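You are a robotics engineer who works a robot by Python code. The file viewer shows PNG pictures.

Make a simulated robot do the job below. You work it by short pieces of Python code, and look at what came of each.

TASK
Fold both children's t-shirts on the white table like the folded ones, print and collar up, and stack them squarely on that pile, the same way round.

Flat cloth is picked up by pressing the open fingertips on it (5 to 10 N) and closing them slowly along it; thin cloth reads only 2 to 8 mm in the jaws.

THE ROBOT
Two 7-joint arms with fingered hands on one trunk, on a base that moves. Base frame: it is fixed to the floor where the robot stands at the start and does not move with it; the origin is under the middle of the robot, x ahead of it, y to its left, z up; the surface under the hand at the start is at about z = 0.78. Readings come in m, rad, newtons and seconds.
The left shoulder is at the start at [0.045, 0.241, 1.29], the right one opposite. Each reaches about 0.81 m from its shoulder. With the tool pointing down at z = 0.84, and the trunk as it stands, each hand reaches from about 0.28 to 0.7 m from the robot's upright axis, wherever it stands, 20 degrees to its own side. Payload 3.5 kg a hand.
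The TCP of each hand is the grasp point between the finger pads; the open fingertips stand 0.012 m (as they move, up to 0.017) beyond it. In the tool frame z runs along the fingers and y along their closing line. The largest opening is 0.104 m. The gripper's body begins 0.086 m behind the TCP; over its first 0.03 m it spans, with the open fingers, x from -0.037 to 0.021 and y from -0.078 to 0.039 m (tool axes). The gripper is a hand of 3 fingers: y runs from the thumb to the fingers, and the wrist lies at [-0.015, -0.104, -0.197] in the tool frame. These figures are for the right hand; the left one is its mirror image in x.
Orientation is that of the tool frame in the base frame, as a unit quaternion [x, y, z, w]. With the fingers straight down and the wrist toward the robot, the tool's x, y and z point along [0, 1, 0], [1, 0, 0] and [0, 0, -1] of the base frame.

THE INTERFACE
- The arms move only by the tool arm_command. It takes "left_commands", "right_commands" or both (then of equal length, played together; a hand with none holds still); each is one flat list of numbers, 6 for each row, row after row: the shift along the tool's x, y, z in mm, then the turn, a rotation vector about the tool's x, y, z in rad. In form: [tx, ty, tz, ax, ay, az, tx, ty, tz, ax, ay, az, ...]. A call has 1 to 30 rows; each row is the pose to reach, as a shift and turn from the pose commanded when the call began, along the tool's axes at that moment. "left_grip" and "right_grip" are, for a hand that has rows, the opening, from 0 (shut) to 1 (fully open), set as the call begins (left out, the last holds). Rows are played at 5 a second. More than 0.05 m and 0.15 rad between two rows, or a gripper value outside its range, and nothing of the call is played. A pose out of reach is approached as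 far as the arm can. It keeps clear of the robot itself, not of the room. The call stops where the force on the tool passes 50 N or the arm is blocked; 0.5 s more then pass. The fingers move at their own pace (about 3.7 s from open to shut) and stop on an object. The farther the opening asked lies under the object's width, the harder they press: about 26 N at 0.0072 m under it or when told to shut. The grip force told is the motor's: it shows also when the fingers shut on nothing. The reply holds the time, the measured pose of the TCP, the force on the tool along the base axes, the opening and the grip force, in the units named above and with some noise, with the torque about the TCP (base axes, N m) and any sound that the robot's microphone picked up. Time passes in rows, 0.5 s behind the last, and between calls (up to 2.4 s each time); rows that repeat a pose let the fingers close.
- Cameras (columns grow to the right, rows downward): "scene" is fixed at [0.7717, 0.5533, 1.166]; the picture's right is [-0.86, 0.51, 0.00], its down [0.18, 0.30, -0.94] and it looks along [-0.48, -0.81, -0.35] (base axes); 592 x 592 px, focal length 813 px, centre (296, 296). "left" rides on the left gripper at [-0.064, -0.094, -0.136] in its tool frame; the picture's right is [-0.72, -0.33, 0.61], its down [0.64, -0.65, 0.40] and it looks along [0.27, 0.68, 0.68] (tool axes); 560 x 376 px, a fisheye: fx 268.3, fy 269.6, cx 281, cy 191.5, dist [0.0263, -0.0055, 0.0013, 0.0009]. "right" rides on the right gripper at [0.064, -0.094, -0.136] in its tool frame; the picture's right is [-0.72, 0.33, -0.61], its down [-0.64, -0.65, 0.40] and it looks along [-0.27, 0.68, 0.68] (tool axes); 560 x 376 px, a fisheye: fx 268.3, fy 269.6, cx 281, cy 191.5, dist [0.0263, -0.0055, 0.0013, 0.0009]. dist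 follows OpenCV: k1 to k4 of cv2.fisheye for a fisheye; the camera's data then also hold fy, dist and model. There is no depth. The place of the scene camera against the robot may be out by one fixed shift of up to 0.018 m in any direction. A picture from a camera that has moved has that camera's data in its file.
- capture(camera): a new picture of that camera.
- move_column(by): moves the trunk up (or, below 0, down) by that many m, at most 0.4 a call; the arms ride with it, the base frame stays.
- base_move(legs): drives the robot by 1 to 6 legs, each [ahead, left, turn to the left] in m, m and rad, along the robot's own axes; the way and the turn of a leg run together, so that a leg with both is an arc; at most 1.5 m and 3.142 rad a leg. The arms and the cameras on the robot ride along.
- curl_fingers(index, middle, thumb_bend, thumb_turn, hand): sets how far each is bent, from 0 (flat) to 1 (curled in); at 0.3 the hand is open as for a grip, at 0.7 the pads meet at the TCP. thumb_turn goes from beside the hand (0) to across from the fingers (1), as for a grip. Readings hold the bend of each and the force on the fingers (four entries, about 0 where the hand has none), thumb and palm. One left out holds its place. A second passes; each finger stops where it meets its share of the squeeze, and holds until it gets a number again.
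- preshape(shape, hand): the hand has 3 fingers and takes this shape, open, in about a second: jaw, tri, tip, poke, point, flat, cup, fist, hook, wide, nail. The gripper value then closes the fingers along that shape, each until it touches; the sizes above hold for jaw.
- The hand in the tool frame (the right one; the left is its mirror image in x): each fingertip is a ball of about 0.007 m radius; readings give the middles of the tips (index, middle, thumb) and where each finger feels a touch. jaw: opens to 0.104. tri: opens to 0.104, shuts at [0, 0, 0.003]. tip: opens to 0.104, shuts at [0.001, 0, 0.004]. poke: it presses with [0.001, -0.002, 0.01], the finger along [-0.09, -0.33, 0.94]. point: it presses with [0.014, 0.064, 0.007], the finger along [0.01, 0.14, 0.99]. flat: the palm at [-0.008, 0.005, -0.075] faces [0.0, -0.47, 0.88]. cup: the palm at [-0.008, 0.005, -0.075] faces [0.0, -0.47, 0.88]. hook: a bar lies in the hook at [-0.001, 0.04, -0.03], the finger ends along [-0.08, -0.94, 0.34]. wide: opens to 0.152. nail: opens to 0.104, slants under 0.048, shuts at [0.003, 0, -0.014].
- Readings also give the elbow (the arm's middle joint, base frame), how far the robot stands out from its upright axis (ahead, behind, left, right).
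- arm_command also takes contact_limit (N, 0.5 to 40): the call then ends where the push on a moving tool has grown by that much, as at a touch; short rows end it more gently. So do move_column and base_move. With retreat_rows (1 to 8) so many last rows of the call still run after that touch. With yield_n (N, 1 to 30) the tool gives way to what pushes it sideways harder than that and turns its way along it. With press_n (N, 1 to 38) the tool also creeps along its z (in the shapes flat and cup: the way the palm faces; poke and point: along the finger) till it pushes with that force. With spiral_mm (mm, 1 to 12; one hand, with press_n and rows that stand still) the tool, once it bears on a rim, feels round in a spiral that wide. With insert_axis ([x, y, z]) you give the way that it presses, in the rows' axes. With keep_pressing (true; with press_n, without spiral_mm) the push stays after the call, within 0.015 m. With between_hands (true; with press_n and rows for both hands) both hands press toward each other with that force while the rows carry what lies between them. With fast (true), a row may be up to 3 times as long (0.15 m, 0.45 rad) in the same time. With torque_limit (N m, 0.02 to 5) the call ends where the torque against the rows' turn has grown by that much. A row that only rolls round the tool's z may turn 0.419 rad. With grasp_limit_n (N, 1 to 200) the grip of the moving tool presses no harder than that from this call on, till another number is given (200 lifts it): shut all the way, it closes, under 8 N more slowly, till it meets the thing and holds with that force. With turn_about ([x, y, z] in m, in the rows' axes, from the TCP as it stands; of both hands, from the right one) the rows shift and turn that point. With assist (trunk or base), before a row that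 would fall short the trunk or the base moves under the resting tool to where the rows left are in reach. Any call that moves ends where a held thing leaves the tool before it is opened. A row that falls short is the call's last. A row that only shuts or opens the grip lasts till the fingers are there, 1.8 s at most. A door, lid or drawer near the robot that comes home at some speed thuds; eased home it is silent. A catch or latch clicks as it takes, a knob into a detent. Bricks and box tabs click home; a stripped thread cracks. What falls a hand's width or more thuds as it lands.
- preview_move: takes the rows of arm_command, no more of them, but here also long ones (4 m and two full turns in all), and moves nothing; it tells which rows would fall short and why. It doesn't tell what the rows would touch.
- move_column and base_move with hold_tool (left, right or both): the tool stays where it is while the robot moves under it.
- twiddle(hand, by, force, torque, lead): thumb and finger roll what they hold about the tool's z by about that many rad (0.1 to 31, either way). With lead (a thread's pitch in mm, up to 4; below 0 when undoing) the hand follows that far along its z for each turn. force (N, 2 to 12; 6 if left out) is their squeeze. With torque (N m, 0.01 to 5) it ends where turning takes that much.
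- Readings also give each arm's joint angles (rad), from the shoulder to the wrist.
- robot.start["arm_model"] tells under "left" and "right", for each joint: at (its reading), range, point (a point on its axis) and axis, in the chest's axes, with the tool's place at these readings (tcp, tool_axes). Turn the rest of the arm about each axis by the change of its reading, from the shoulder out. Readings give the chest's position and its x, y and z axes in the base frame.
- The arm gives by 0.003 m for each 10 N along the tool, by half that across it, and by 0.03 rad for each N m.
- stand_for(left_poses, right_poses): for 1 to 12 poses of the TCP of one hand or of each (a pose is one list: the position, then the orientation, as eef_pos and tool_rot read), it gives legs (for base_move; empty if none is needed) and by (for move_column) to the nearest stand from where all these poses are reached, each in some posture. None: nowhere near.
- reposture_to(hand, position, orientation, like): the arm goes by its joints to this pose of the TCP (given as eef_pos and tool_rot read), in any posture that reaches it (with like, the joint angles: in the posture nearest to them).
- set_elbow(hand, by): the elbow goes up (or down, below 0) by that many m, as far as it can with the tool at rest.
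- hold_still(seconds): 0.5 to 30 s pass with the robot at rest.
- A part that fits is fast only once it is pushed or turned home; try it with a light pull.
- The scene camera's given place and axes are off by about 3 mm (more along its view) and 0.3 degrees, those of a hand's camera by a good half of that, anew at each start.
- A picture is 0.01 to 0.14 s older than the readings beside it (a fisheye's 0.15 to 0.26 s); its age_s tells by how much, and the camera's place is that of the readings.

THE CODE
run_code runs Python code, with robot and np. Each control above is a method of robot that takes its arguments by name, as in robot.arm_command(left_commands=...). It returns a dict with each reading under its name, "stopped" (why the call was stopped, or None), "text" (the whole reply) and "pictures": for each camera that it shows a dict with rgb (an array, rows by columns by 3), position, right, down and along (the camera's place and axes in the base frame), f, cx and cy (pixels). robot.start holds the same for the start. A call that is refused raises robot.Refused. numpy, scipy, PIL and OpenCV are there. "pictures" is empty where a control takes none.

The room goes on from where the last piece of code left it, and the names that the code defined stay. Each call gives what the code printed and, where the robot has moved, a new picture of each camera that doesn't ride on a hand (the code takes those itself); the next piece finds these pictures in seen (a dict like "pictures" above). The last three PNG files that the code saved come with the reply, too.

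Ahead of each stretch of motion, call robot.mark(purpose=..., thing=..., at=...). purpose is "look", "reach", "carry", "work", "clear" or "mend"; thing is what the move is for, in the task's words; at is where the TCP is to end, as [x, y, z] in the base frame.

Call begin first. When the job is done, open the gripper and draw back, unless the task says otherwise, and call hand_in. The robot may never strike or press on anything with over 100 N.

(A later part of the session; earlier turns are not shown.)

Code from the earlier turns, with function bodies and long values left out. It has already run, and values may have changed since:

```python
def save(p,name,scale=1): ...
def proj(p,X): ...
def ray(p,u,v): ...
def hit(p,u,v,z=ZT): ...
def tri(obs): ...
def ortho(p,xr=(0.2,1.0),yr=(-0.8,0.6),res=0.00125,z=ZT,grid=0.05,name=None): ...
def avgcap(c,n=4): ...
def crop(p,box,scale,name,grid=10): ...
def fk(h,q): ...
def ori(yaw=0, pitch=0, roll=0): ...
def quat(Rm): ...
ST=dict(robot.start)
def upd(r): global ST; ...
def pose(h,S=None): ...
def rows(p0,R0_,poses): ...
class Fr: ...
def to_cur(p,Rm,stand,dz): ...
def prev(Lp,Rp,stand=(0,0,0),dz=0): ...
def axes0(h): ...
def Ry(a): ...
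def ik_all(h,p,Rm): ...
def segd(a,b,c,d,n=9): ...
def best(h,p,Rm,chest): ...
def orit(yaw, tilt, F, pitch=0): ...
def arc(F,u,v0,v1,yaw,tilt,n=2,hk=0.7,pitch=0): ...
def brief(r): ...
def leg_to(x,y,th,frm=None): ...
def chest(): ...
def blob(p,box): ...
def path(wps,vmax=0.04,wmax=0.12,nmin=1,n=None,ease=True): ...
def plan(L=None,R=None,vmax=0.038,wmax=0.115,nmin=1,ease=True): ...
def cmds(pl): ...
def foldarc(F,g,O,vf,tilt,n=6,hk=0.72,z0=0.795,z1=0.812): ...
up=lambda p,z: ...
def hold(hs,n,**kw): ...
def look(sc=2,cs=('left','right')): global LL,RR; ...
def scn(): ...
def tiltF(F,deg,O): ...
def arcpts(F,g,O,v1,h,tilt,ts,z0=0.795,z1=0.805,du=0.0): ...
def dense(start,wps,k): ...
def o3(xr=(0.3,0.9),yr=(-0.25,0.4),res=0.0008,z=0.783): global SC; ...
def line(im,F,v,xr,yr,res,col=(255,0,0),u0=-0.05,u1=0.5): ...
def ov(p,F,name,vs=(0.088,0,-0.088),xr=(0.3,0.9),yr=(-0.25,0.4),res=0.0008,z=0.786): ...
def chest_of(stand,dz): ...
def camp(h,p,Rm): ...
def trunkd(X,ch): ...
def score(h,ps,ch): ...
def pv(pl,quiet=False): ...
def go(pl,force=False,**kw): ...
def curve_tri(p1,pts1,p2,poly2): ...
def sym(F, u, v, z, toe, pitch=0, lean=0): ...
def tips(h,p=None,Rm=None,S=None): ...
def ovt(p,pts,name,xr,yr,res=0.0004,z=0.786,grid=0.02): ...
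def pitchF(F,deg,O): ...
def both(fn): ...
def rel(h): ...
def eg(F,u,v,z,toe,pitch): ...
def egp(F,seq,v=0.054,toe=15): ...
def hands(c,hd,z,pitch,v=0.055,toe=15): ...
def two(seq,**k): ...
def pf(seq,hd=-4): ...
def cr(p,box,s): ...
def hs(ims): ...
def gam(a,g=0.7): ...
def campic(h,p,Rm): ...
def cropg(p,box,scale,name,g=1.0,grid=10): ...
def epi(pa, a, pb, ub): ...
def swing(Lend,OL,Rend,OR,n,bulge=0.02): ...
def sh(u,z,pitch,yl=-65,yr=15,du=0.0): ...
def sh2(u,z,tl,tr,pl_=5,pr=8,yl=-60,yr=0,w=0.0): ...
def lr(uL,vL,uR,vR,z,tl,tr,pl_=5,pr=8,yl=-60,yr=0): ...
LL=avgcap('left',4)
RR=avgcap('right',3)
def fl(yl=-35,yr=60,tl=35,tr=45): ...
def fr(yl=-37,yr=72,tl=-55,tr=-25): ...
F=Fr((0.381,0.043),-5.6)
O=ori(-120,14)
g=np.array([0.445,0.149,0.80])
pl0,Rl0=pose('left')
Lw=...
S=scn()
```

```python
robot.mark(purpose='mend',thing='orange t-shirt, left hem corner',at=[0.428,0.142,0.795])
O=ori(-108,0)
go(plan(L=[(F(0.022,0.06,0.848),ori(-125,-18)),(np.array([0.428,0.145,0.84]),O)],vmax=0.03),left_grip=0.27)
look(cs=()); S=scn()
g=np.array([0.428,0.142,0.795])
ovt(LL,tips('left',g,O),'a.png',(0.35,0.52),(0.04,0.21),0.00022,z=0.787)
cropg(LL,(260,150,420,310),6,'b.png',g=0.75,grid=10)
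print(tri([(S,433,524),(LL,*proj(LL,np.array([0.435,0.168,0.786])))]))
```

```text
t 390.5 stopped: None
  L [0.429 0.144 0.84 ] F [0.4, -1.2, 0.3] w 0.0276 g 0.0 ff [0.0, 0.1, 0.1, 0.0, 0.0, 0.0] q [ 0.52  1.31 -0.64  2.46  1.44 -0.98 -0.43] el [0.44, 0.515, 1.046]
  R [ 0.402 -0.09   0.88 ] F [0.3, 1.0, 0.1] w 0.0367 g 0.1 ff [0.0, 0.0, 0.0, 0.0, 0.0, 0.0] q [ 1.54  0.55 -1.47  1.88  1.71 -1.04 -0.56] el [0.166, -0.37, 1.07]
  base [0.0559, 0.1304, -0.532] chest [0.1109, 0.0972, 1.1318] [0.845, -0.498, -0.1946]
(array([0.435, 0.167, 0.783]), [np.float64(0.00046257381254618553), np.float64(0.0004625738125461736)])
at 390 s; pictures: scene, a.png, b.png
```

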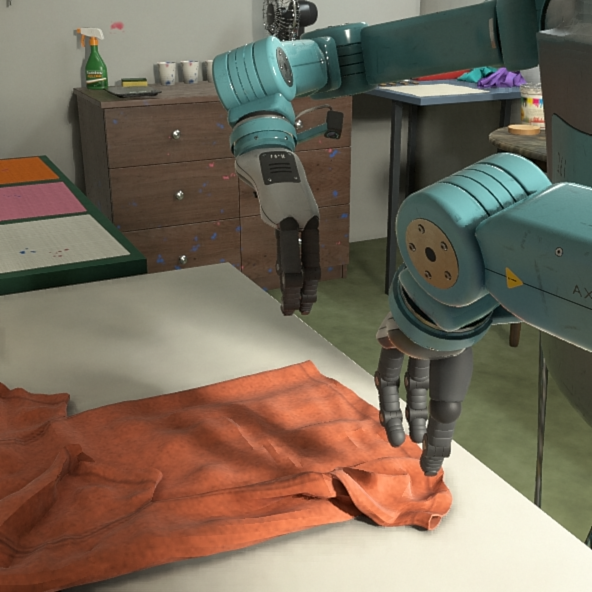

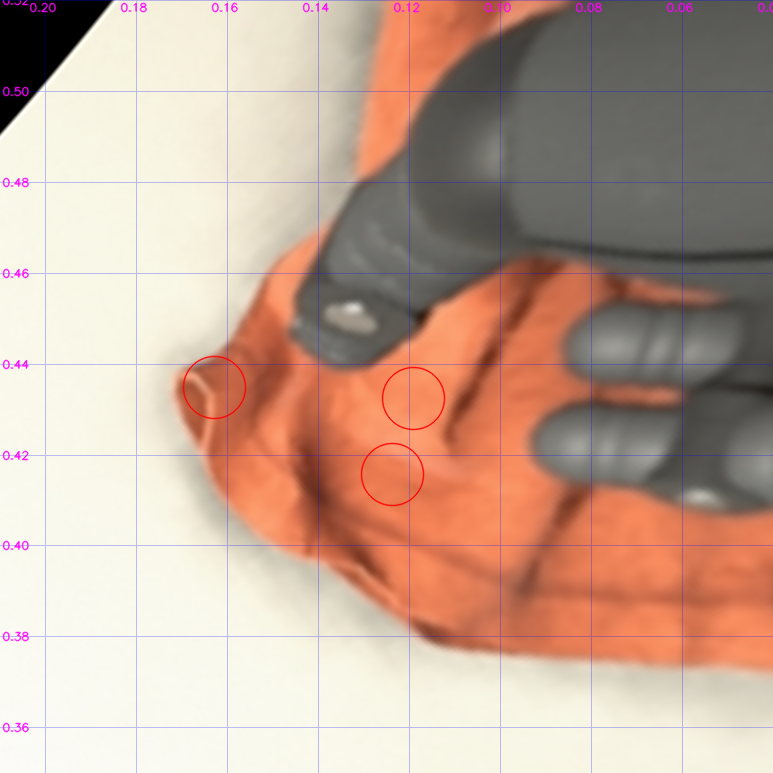

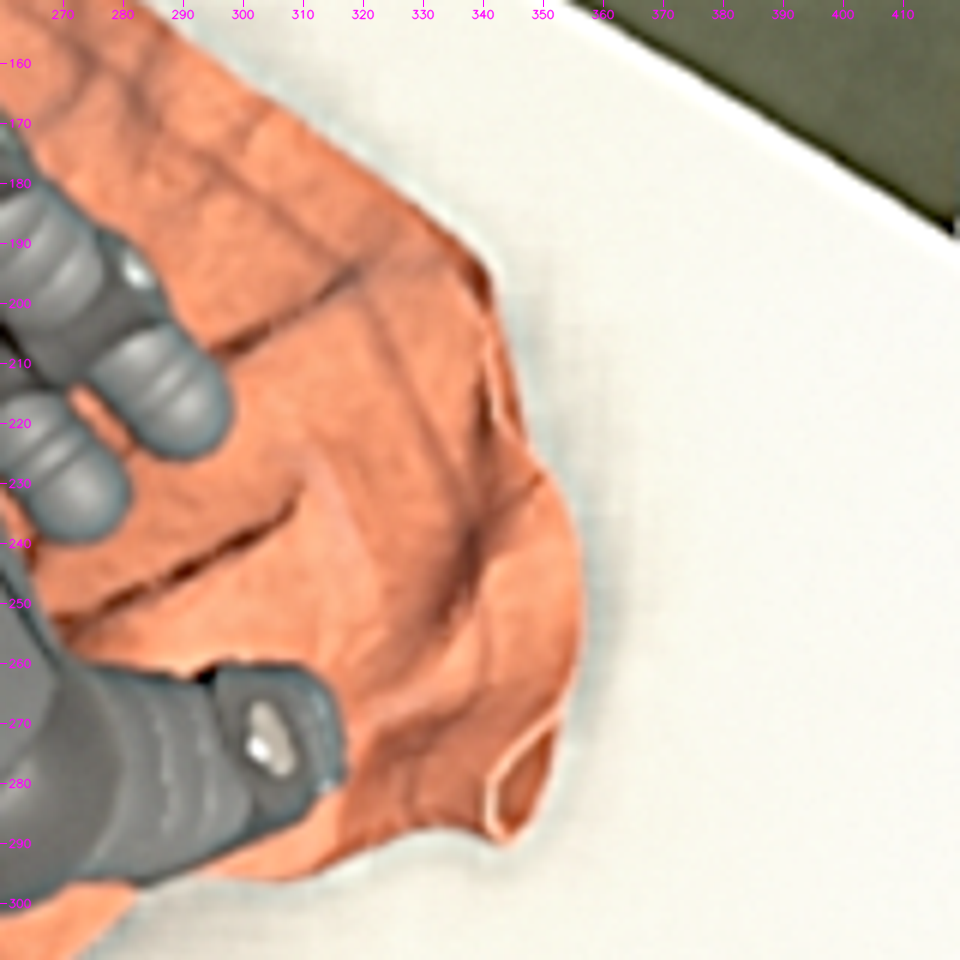

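```python
g=np.array([0.425,0.139,0.795])
go(plan(L=[(g+[0,0,0.022],O),(g+[0,0,0.002],O)],vmax=0.02))
hold(['left'],4,press_n=7); hold(['left'],3,press_n=7,left_grip=0)
robot.mark(purpose='work',thing='orange t-shirt, turn the left hem corner over',at=list(F(0.026,0.05,0.812)))
pl0,Rl0=pose('left')
Lw=[(F(0.033,0.099,0.812),Rl0),(F(0.03,0.092,0.834),ori(-112,-8)),(F(0.026,0.078,0.846),ori(-116,-18))]
go({'left':dense((pl0,Rl0),Lw,2)})
look(cs=('left',)); S=scn(); cropg(S,(200,380,480,560),4,'a.png',g=0.7,grid=20); cropg(RR,(180,60,340,200),6,'b.png',g=0.7,grid=20)
```

```text
t 391.4 stopped: None
  L [0.424 0.139 0.797] F [0.1, -0.5, 1.1] w 0.0276 g 0.0 ff [0.1, 0.0, 0.0, 0.0, 0.0, 0.1] q [ 0.44  1.24 -0.71  2.39  1.31 -0.92 -0.46] el [0.434, 0.51, 1.022]
  R [ 0.402 -0.089  0.88 ] F [0.1, 0.8, 0.3] w 0.0367 g 0.0 ff [0.1, 0.0, 0.0, 0.0, 0.0, 0.0] q [ 1.54  0.55 -1.47  1.88  1.71 -1.04 -0.56] el [0.166, -0.37, 1.07]
  base [0.0559, 0.1304, -0.532] chest [0.1107, 0.0974, 1.1319] [0.8451, -0.498, -0.1944]
t 392.7 stopped: None
  L [0.424 0.139 0.794] F [-0.5, -0.2, 3.6] w 0.0287 g 0.1 ff [0.0, 0.0, 0.0, 0.0, 0.1, 0.1] q [ 0.44  1.24 -0.71  2.39  1.3  -0.92 -0.46] el [0.434, 0.51, 1.02]
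  R [ 0.402 -0.089  0.88 ] F [0.2, 1.3, -0.1] w 0.0367 g 0.1 ff [0.0, 0.0, 0.0, 0.1, 0.1, 0.0] q [ 1.54  0.55 -1.47  1.88  1.71 -1.04 -0.56] el [0.166, -0.37, 1.07]
  base [0.0559, 0.1304, -0.532] chest [0.1106, 0.0974, 1.1319] [0.8451, -0.498, -0.1943]
t 395.1 stopped: None
  L [0.425 0.139 0.794] F [1.1, 0.0, 7.9] w 0.0 g 25.4 ff [0.0, 0.1, 0.0, 0.0, 0.0, 0.0] q [ 0.44  1.24 -0.71  2.39  1.29 -0.92 -0.46] el [0.434, 0.51, 1.021]
  R [ 0.402 -0.089  0.88 ] F [-0.1, 0.6, 0.3] w 0.0367 g 0.0 ff [0.1, 0.0, 0.0, 0.0, 0.0, 0.1] q [ 1.54  0.55 -1.47  1.88  1.71 -1.04 -0.56] el [0.166, -0.37, 1.07]
  base [0.0559, 0.1304, -0.532] chest [0.1105, 0.0974, 1.1319] [0.8451, -0.498, -0.1942]
t 396.8 stopped: None
  L [0.414 0.119 0.843] F [-0.2, -1.4, 0.2] w 0.0 g 25.9 ff [0.0, 0.0, 0.0, 0.0, 0.1, 0.0] q [ 0.86  0.87 -0.85  2.44  1.24 -1.61 -0.19] el [0.485, 0.409, 0.975]
  R [ 0.402 -0.089  0.88 ] F [0.1, 1.1, 0.0] w 0.0367 g 0.0 ff [0.1, 0.0, 0.1, 0.0, 0.0, 0.0] q [ 1.54  0.55 -1.47  1.88  1.71 -1.04 -0.56] el [0.166, -0.37, 1.07]
  base [0.0559, 0.1304, -0.532] chest [0.1108, 0.0975, 1.1318] [0.8451, -0.498, -0.1944]
at 397 s; pictures: scene, l.png, a.png, b.png
```

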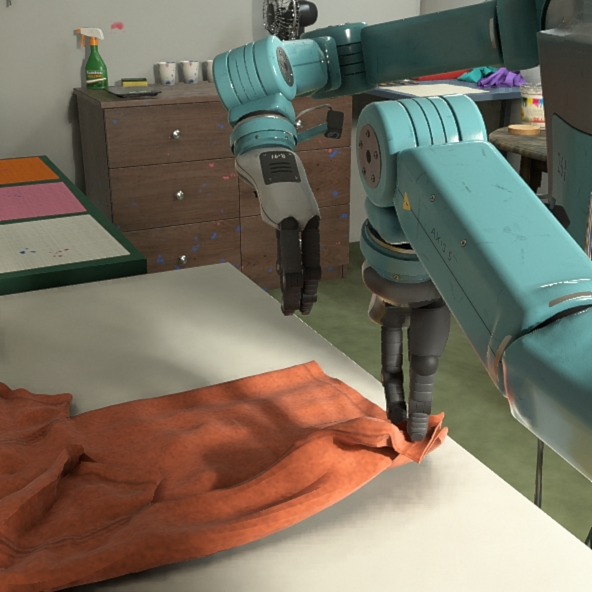

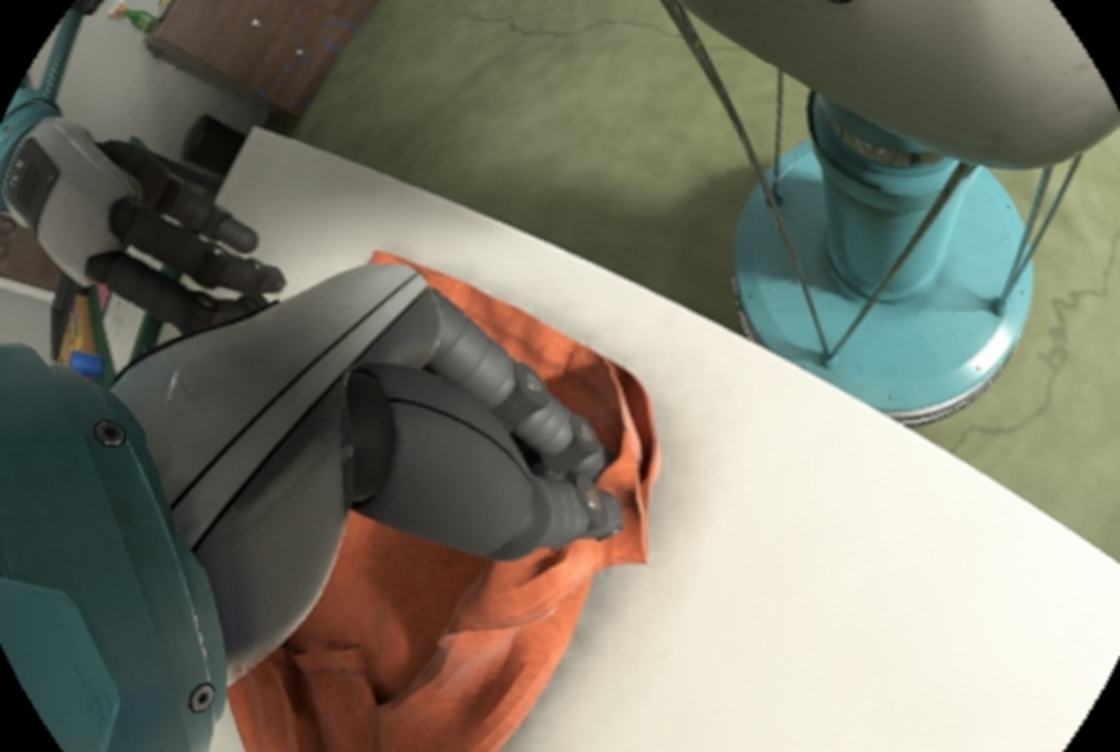

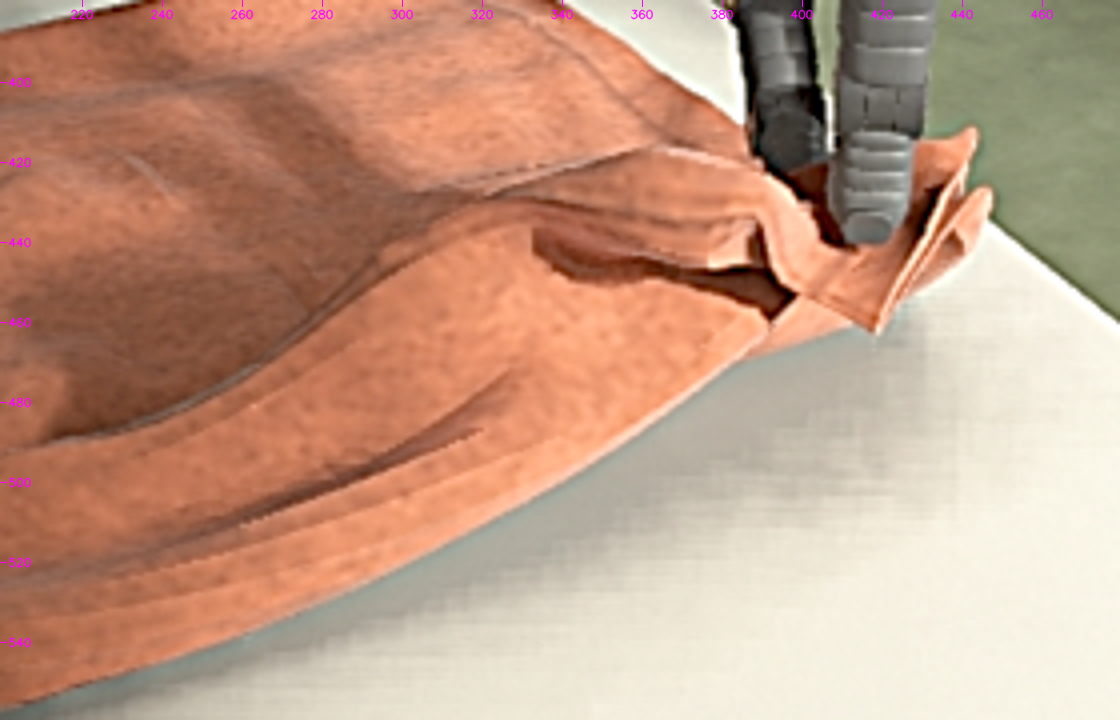

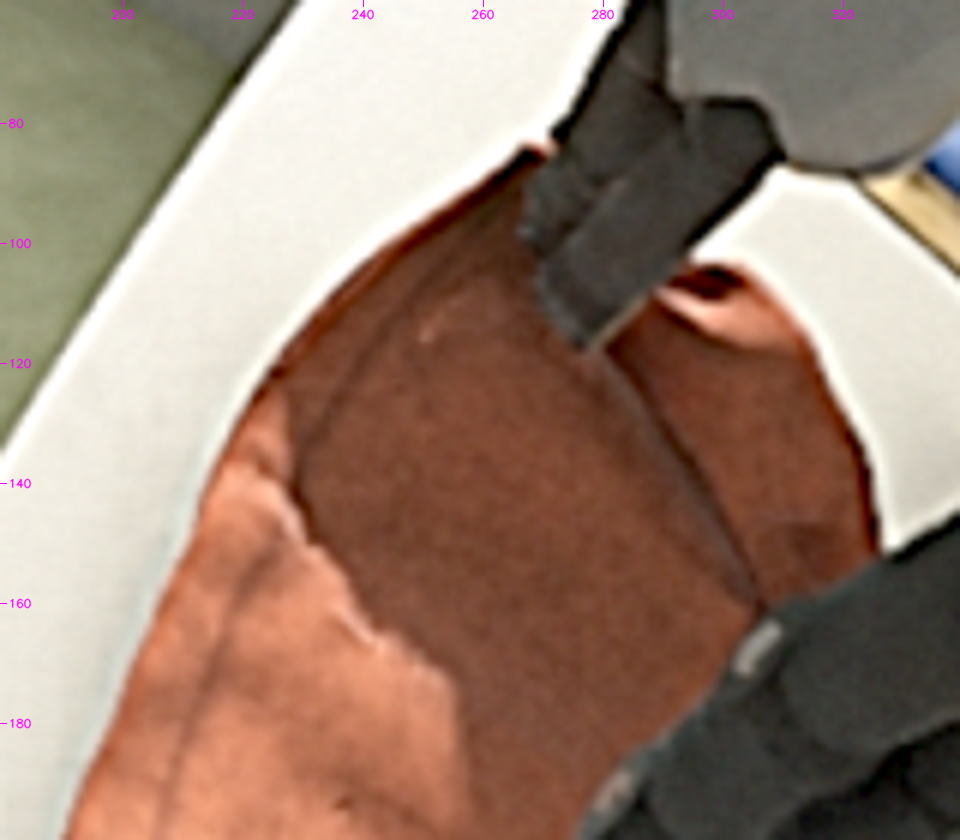

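```python
pl0,Rl0=pose('left'); p0,R0=pose('right')
Lw=[(F(0.024,0.064,0.843),ori(-110,-32)),(F(0.023,0.05,0.83),ori(-106,-45)),(F(0.023,0.046,0.812),ori(-104,-53))]
print(score('left',Lw,chest()))
ll=dense((pl0,Rl0),Lw,3)
rr=path([(p0,R0),(p0+[0.0,-0.075,0.0],R0)],n=6); rr+=[rr[-1]]*3
go({'left':ll,'right':rr})
look(cs=('left',)); S=scn(); cropg(S,(200,380,480,560),4,'a.png',g=0.7,grid=20); ov(LL,F,'b.png',xr=(0.34,0.6),yr=(-0.15,0.22),res=0.00035,z=0.79);
```

```text
0.16445221743754734
t 399.3 stopped: None
  L [0.408 0.086 0.812] F [-0.8, -3.2, 1.1] w 0.0 g 26.4 ff [0.0, 0.1, 0.0, 0.1, 0.0, 0.0] q [ 1.37  0.41 -1.56  2.02  1.27 -1.87  0.34] el [0.526, 0.24, 1.017]
  R [ 0.402 -0.164  0.88 ] F [0.8, 0.6, -0.7] w 0.0367 g 0.1 ff [0.0, 0.0, 0.0, 0.0, 0.1, 0.0] q [ 1.52  0.68 -1.42  1.78  1.84 -1.13 -0.8 ] el [0.131, -0.389, 1.072]
  base [0.0559, 0.1304, -0.532] chest [0.1108, 0.0975, 1.1323] [0.8451, -0.4981, -0.1941]
at 399 s; pictures: scene, l.png, a.png, b.png
```

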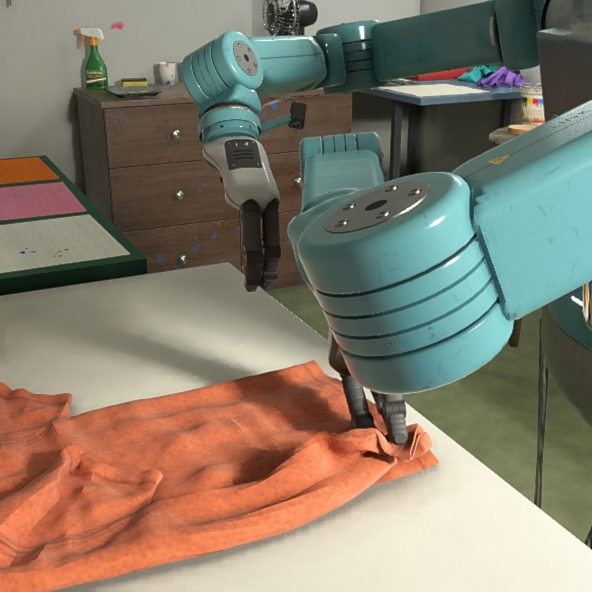

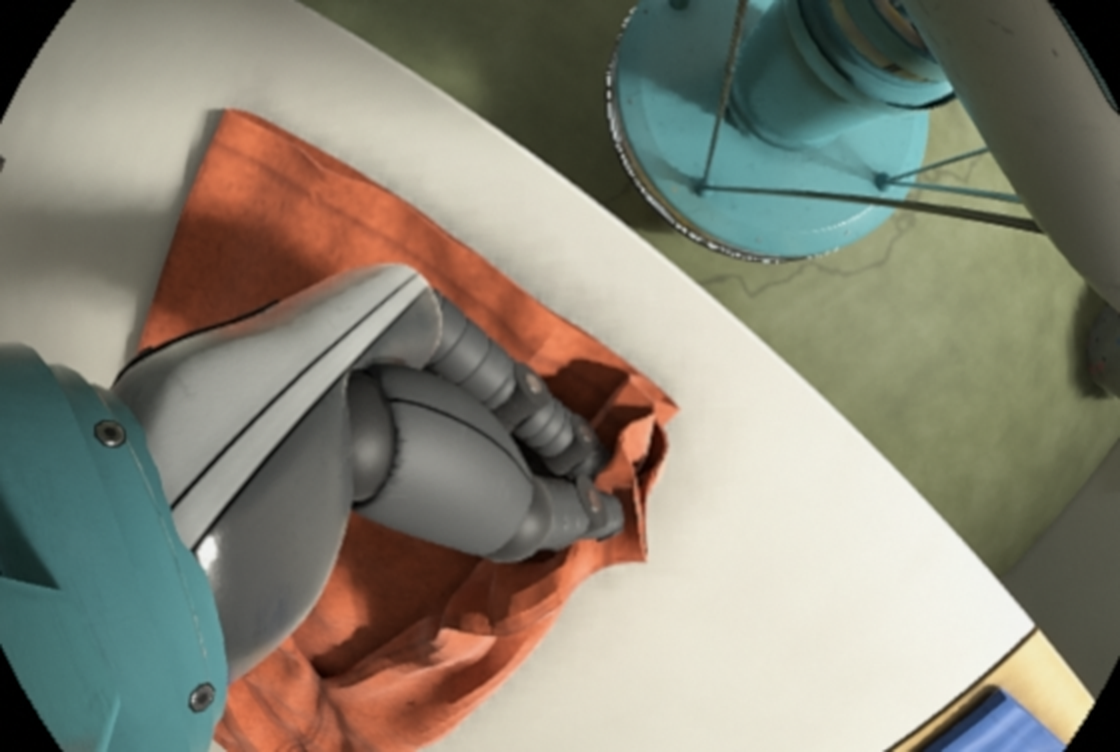

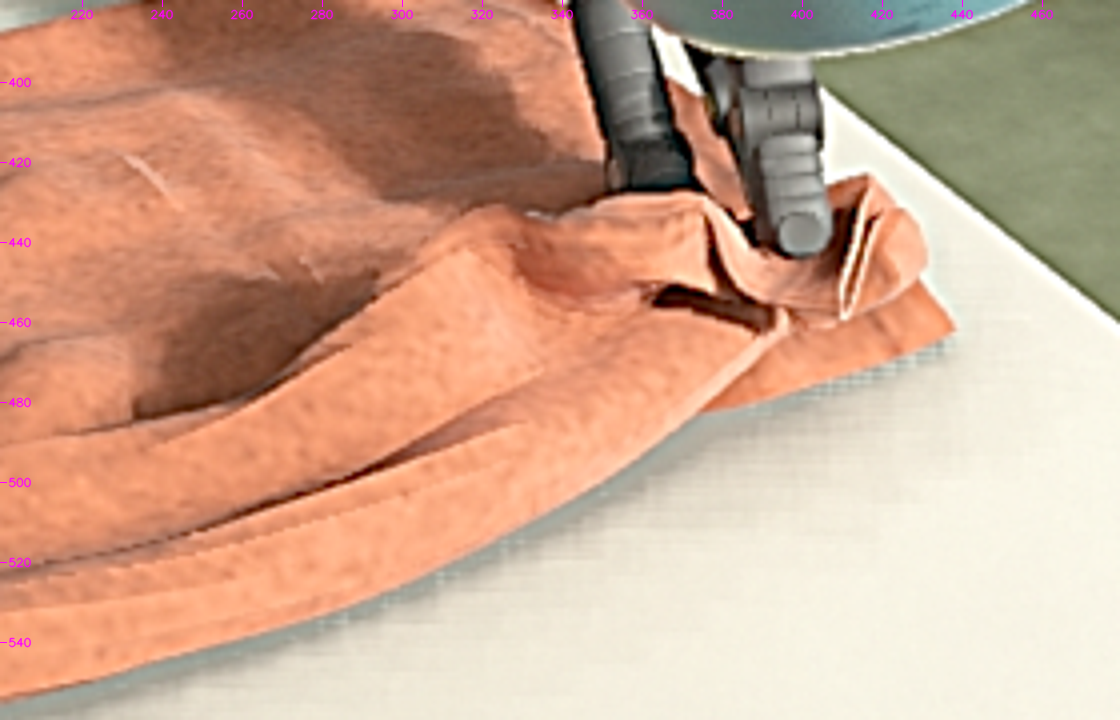

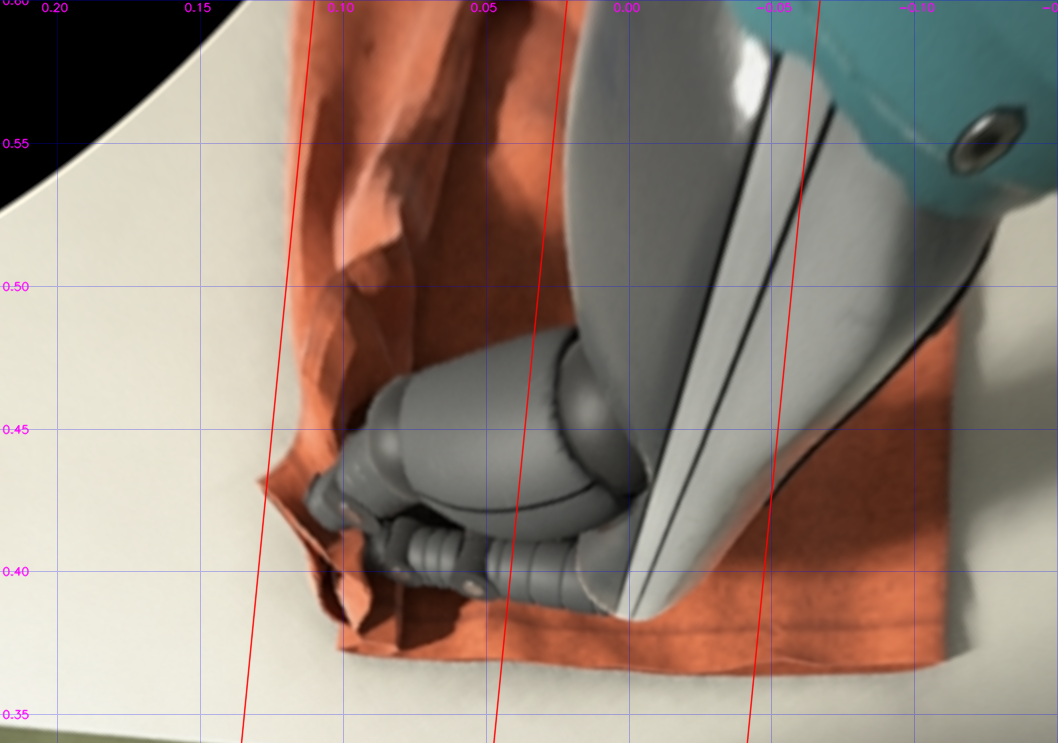

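```python
pl0,Rl0=pose('left')
Lw=[(F(0.023,0.044,0.816),Rl0),(F(0.023,0.034,0.824),ori(-104,-48)),(F(0.025,0.03,0.852),ori(-105,-35)),(F(0.035,0.07,0.868),ori(-107,-18)),(F(0.045,0.115,0.855),ori(-110,-3))]
go({'left':dense((pl0,Rl0),Lw,3)},left_grip=0.25)
look(cs=('left',)); S=scn(); cropg(S,(200,380,480,560),4,'a.png',g=0.7,grid=20); cropg(RR,(160,40,340,200),6,'b.png',g=0.7,grid=20)
```

```text
t 402.8 stopped: None
  L [0.437 0.153 0.855] F [0.0, -0.8, 0.2] w 0.0282 g 0.1 ff [0.0, 0.1, 0.0, 0.0, 0.0, 0.0] q [ 1.22  1.42 -1.31  2.45  1.55 -0.9  -0.45] el [0.457, 0.514, 1.095]
  R [ 0.402 -0.165  0.88 ] F [-0.2, 0.2, -0.8] w 0.0367 g 0.1 ff [0.0, 0.0, 0.0, 0.0, 0.0, 0.1] q [ 1.52  0.68 -1.41  1.78  1.84 -1.13 -0.8 ] el [0.131, -0.39, 1.071]
  base [0.0559, 0.1304, -0.532] chest [0.1111, 0.097, 1.1313] [0.8449, -0.4979, -0.1952]
at 403 s; pictures: scene, l.png, a.png, b.png
```

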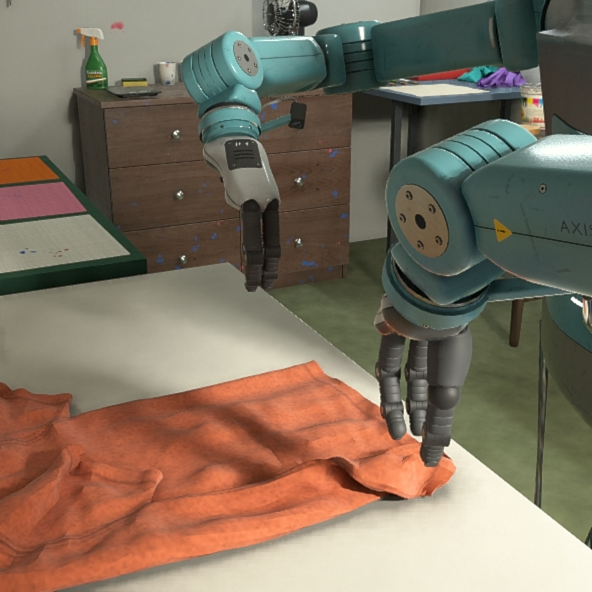

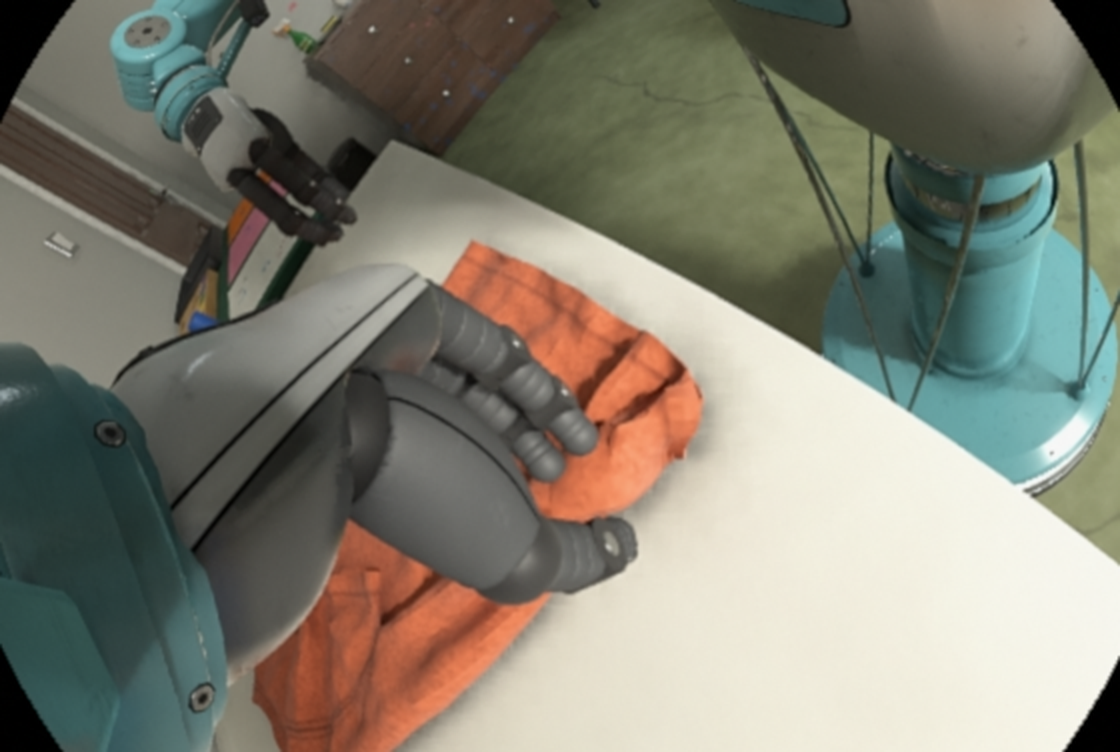

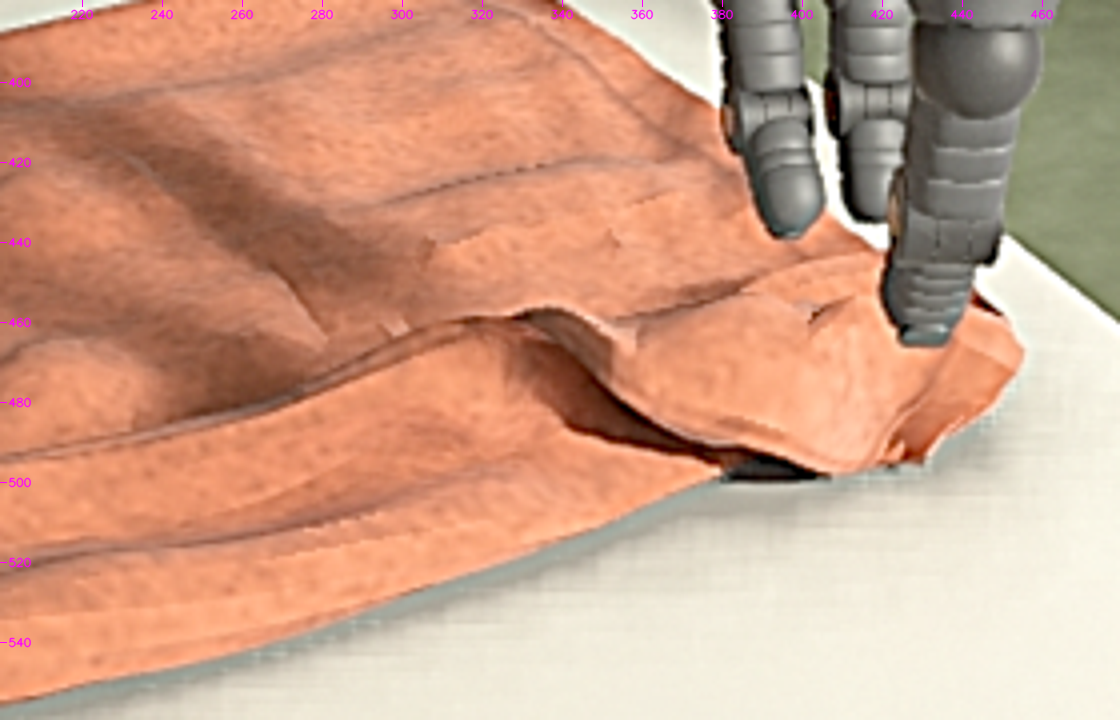

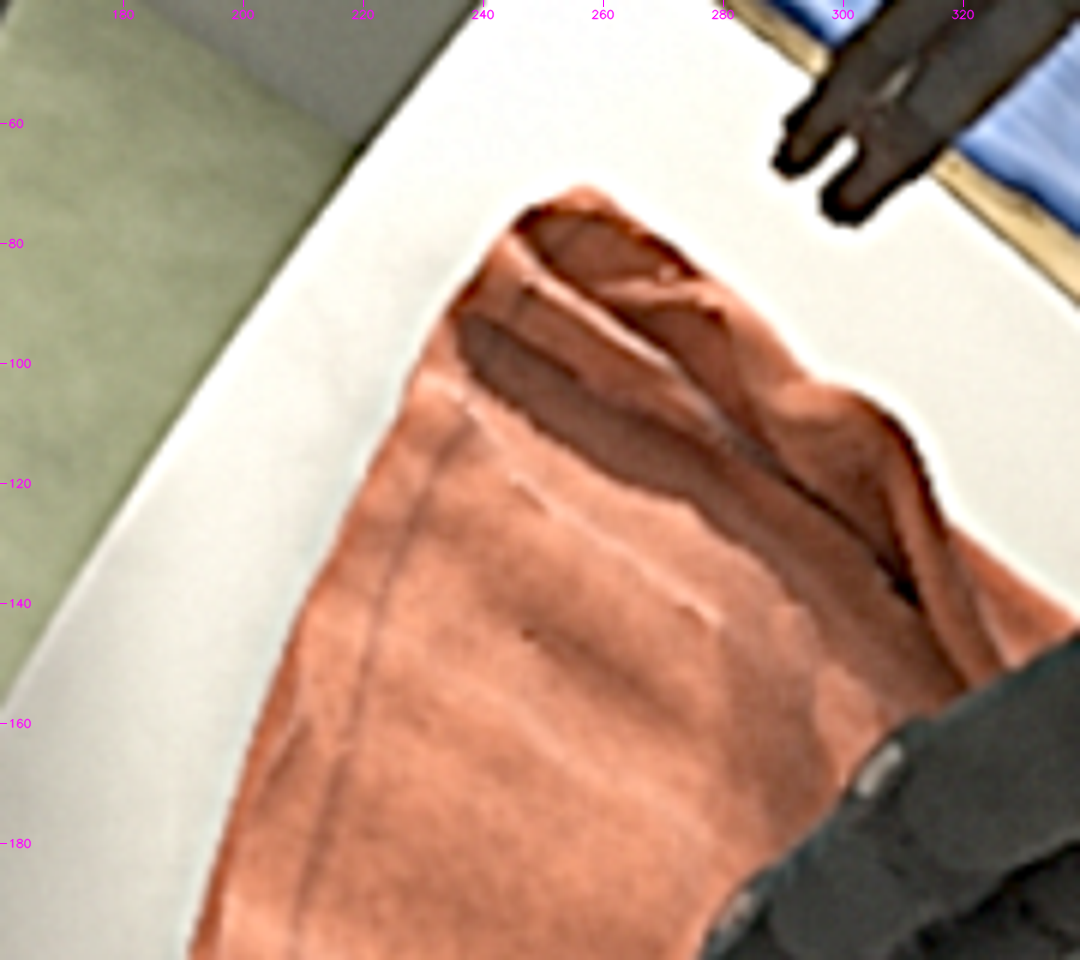

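```python
robot.mark(purpose='work',thing='orange t-shirt, smooth the left flap',at=list(F(0.0,0.02,0.803)))
O=ori(-115,0)
Lw=[(F(0.11,0.085,0.845),O),(F(0.135,0.066,0.82),O),(F(0.125,0.064,0.804),O),(F(0.085,0.062,0.802),O),(F(0.045,0.05,0.802),O),(F(0.02,0.028,0.803),O),(F(0.01,0.0,0.803),O),(F(0.01,-0.012,0.815),O),(F(0.02,-0.005,0.85),O)]
print(score('left',Lw,chest()))
go(plan(L=Lw,vmax=0.016),left_grip=0.06)
look(cs=('left',)); S=scn(); cropg(S,(200,380,480,560),4,'a.png',g=0.7,grid=20); ov(LL,F,'b.png',xr=(0.34,0.6),yr=(-0.15,0.22),res=0.00035,z=0.79);
```

```text
0.17466128652376156
t 408.0 stopped: None
  L [0.401 0.036 0.85 ] F [-0.3, -0.5, -0.8] w 0.0065 g 0.1 ff [0.0, 0.0, 0.1, 0.0, 0.0, 0.0] q [ 1.26  0.93 -1.33  2.33  1.32 -1.01 -0.14] el [0.52, 0.397, 1.036]
  R [ 0.402 -0.165  0.88 ] F [-0.1, 0.3, -0.4] w 0.0367 g 0.1 ff [0.1, 0.0, 0.0, 0.0, 0.0, 0.0] q [ 1.52  0.68 -1.42  1.78  1.84 -1.13 -0.8 ] el [0.131, -0.389, 1.072]
  base [0.0559, 0.1304, -0.532] chest [0.1107, 0.0974, 1.1322] [0.8451, -0.4981, -0.1942]
at 408 s; pictures: scene, l.png, a.png, b.png
```

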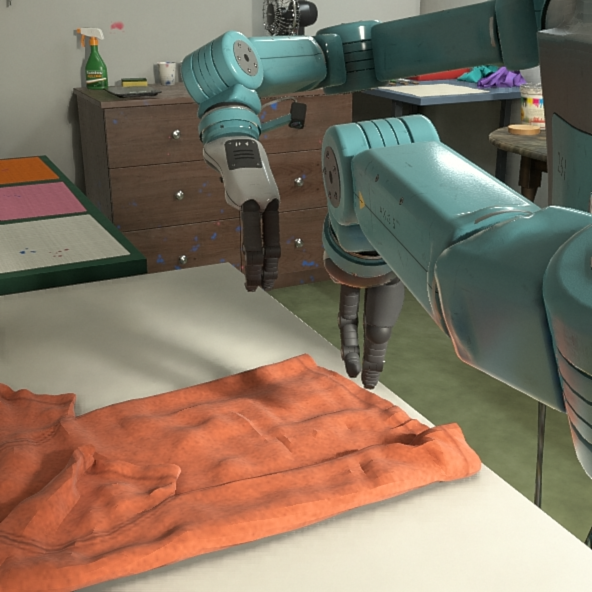

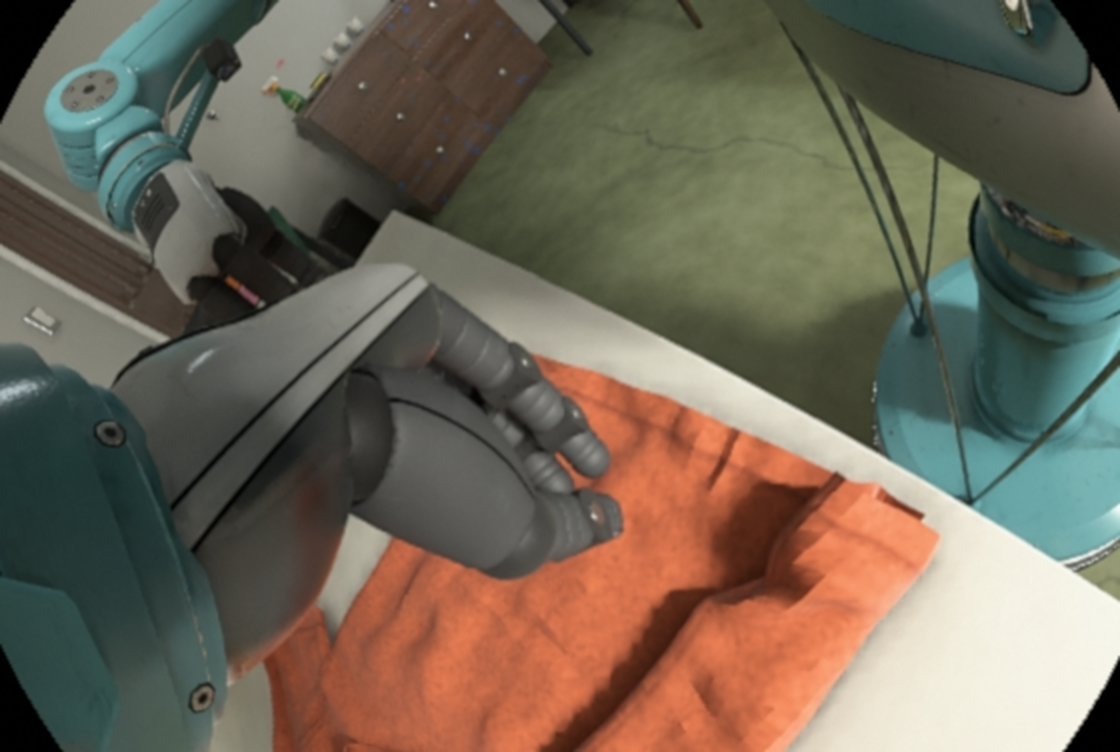

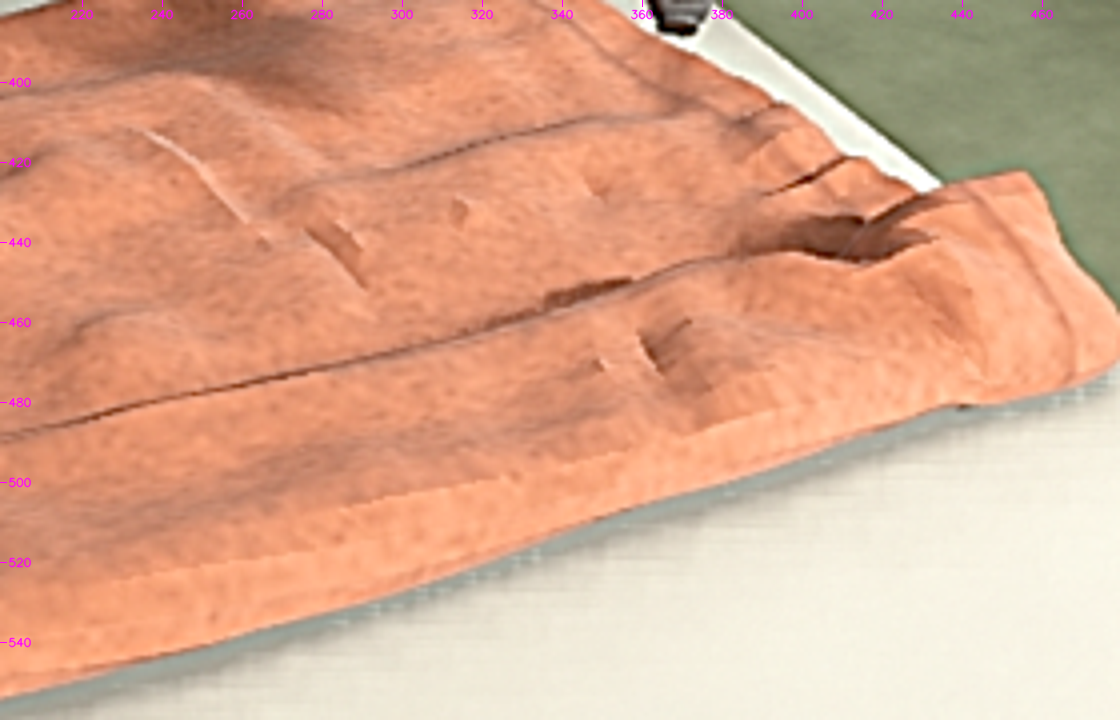

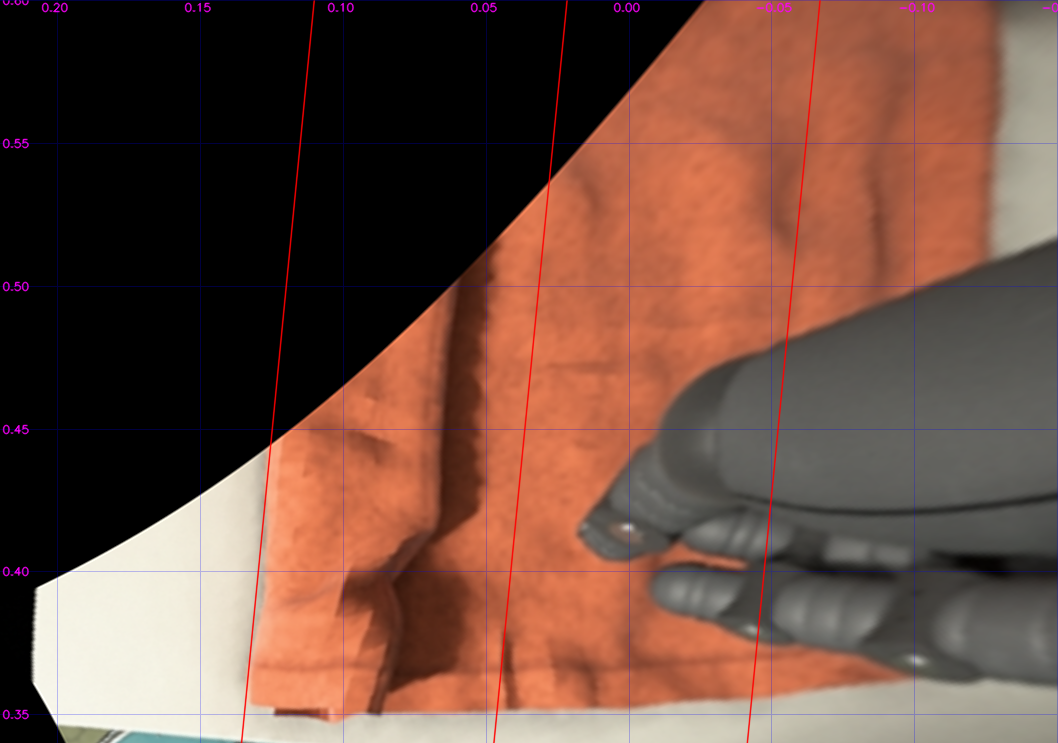

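```python
robot.mark(purpose='reach',thing='orange t-shirt, right sleeve and hem corner',at=[0.66,-0.19,0.80])
go(plan(L=[(np.array([0.50,0.03,0.93]),ori(-85,0)),(np.array([0.61,-0.05,0.96]),ori(-55,0))],R=[(np.array([0.40,-0.15,0.90]),ori(72,0))],vmax=0.04),left_grip=0.33,right_grip=0.28)
look(cs=()); S=scn()
ov(LL,F,'a.png',xr=(0.32,0.86),yr=(-0.3,0.2),res=0.0006,z=0.787)
ov(RR,F,'b.png',xr=(0.32,0.86),yr=(-0.3,0.2),res=0.0006,z=0.787)
ov(S,F,'c.png',xr=(0.32,0.86),yr=(-0.3,0.2),res=0.0006,z=0.787);
```

```text
t 411.3 stopped: None
  L [ 0.61  -0.05   0.959] F [0.2, -0.4, -0.1] w 0.0335 g 0.1 ff [0.0, 0.0, 0.1, 0.1, 0.1, 0.0] q [ 1.56  0.68 -1.2   1.81  1.08 -1.32  0.65] el [0.549, 0.314, 1.087]
  R [ 0.401 -0.15   0.899] F [0.0, -0.2, -0.3] w 0.0283 g 0.2 ff [0.0, 0.0, 0.0, 0.0, 0.0, 0.0] q [ 1.56  0.66 -1.4   1.82  1.83 -1.15 -0.73] el [0.139, -0.387, 1.08]
  base [0.0559, 0.1304, -0.532] chest [0.1108, 0.0974, 1.132] [0.8451, -0.498, -0.1944]
at 411 s; pictures: scene, a.png, b.png, c.png
```

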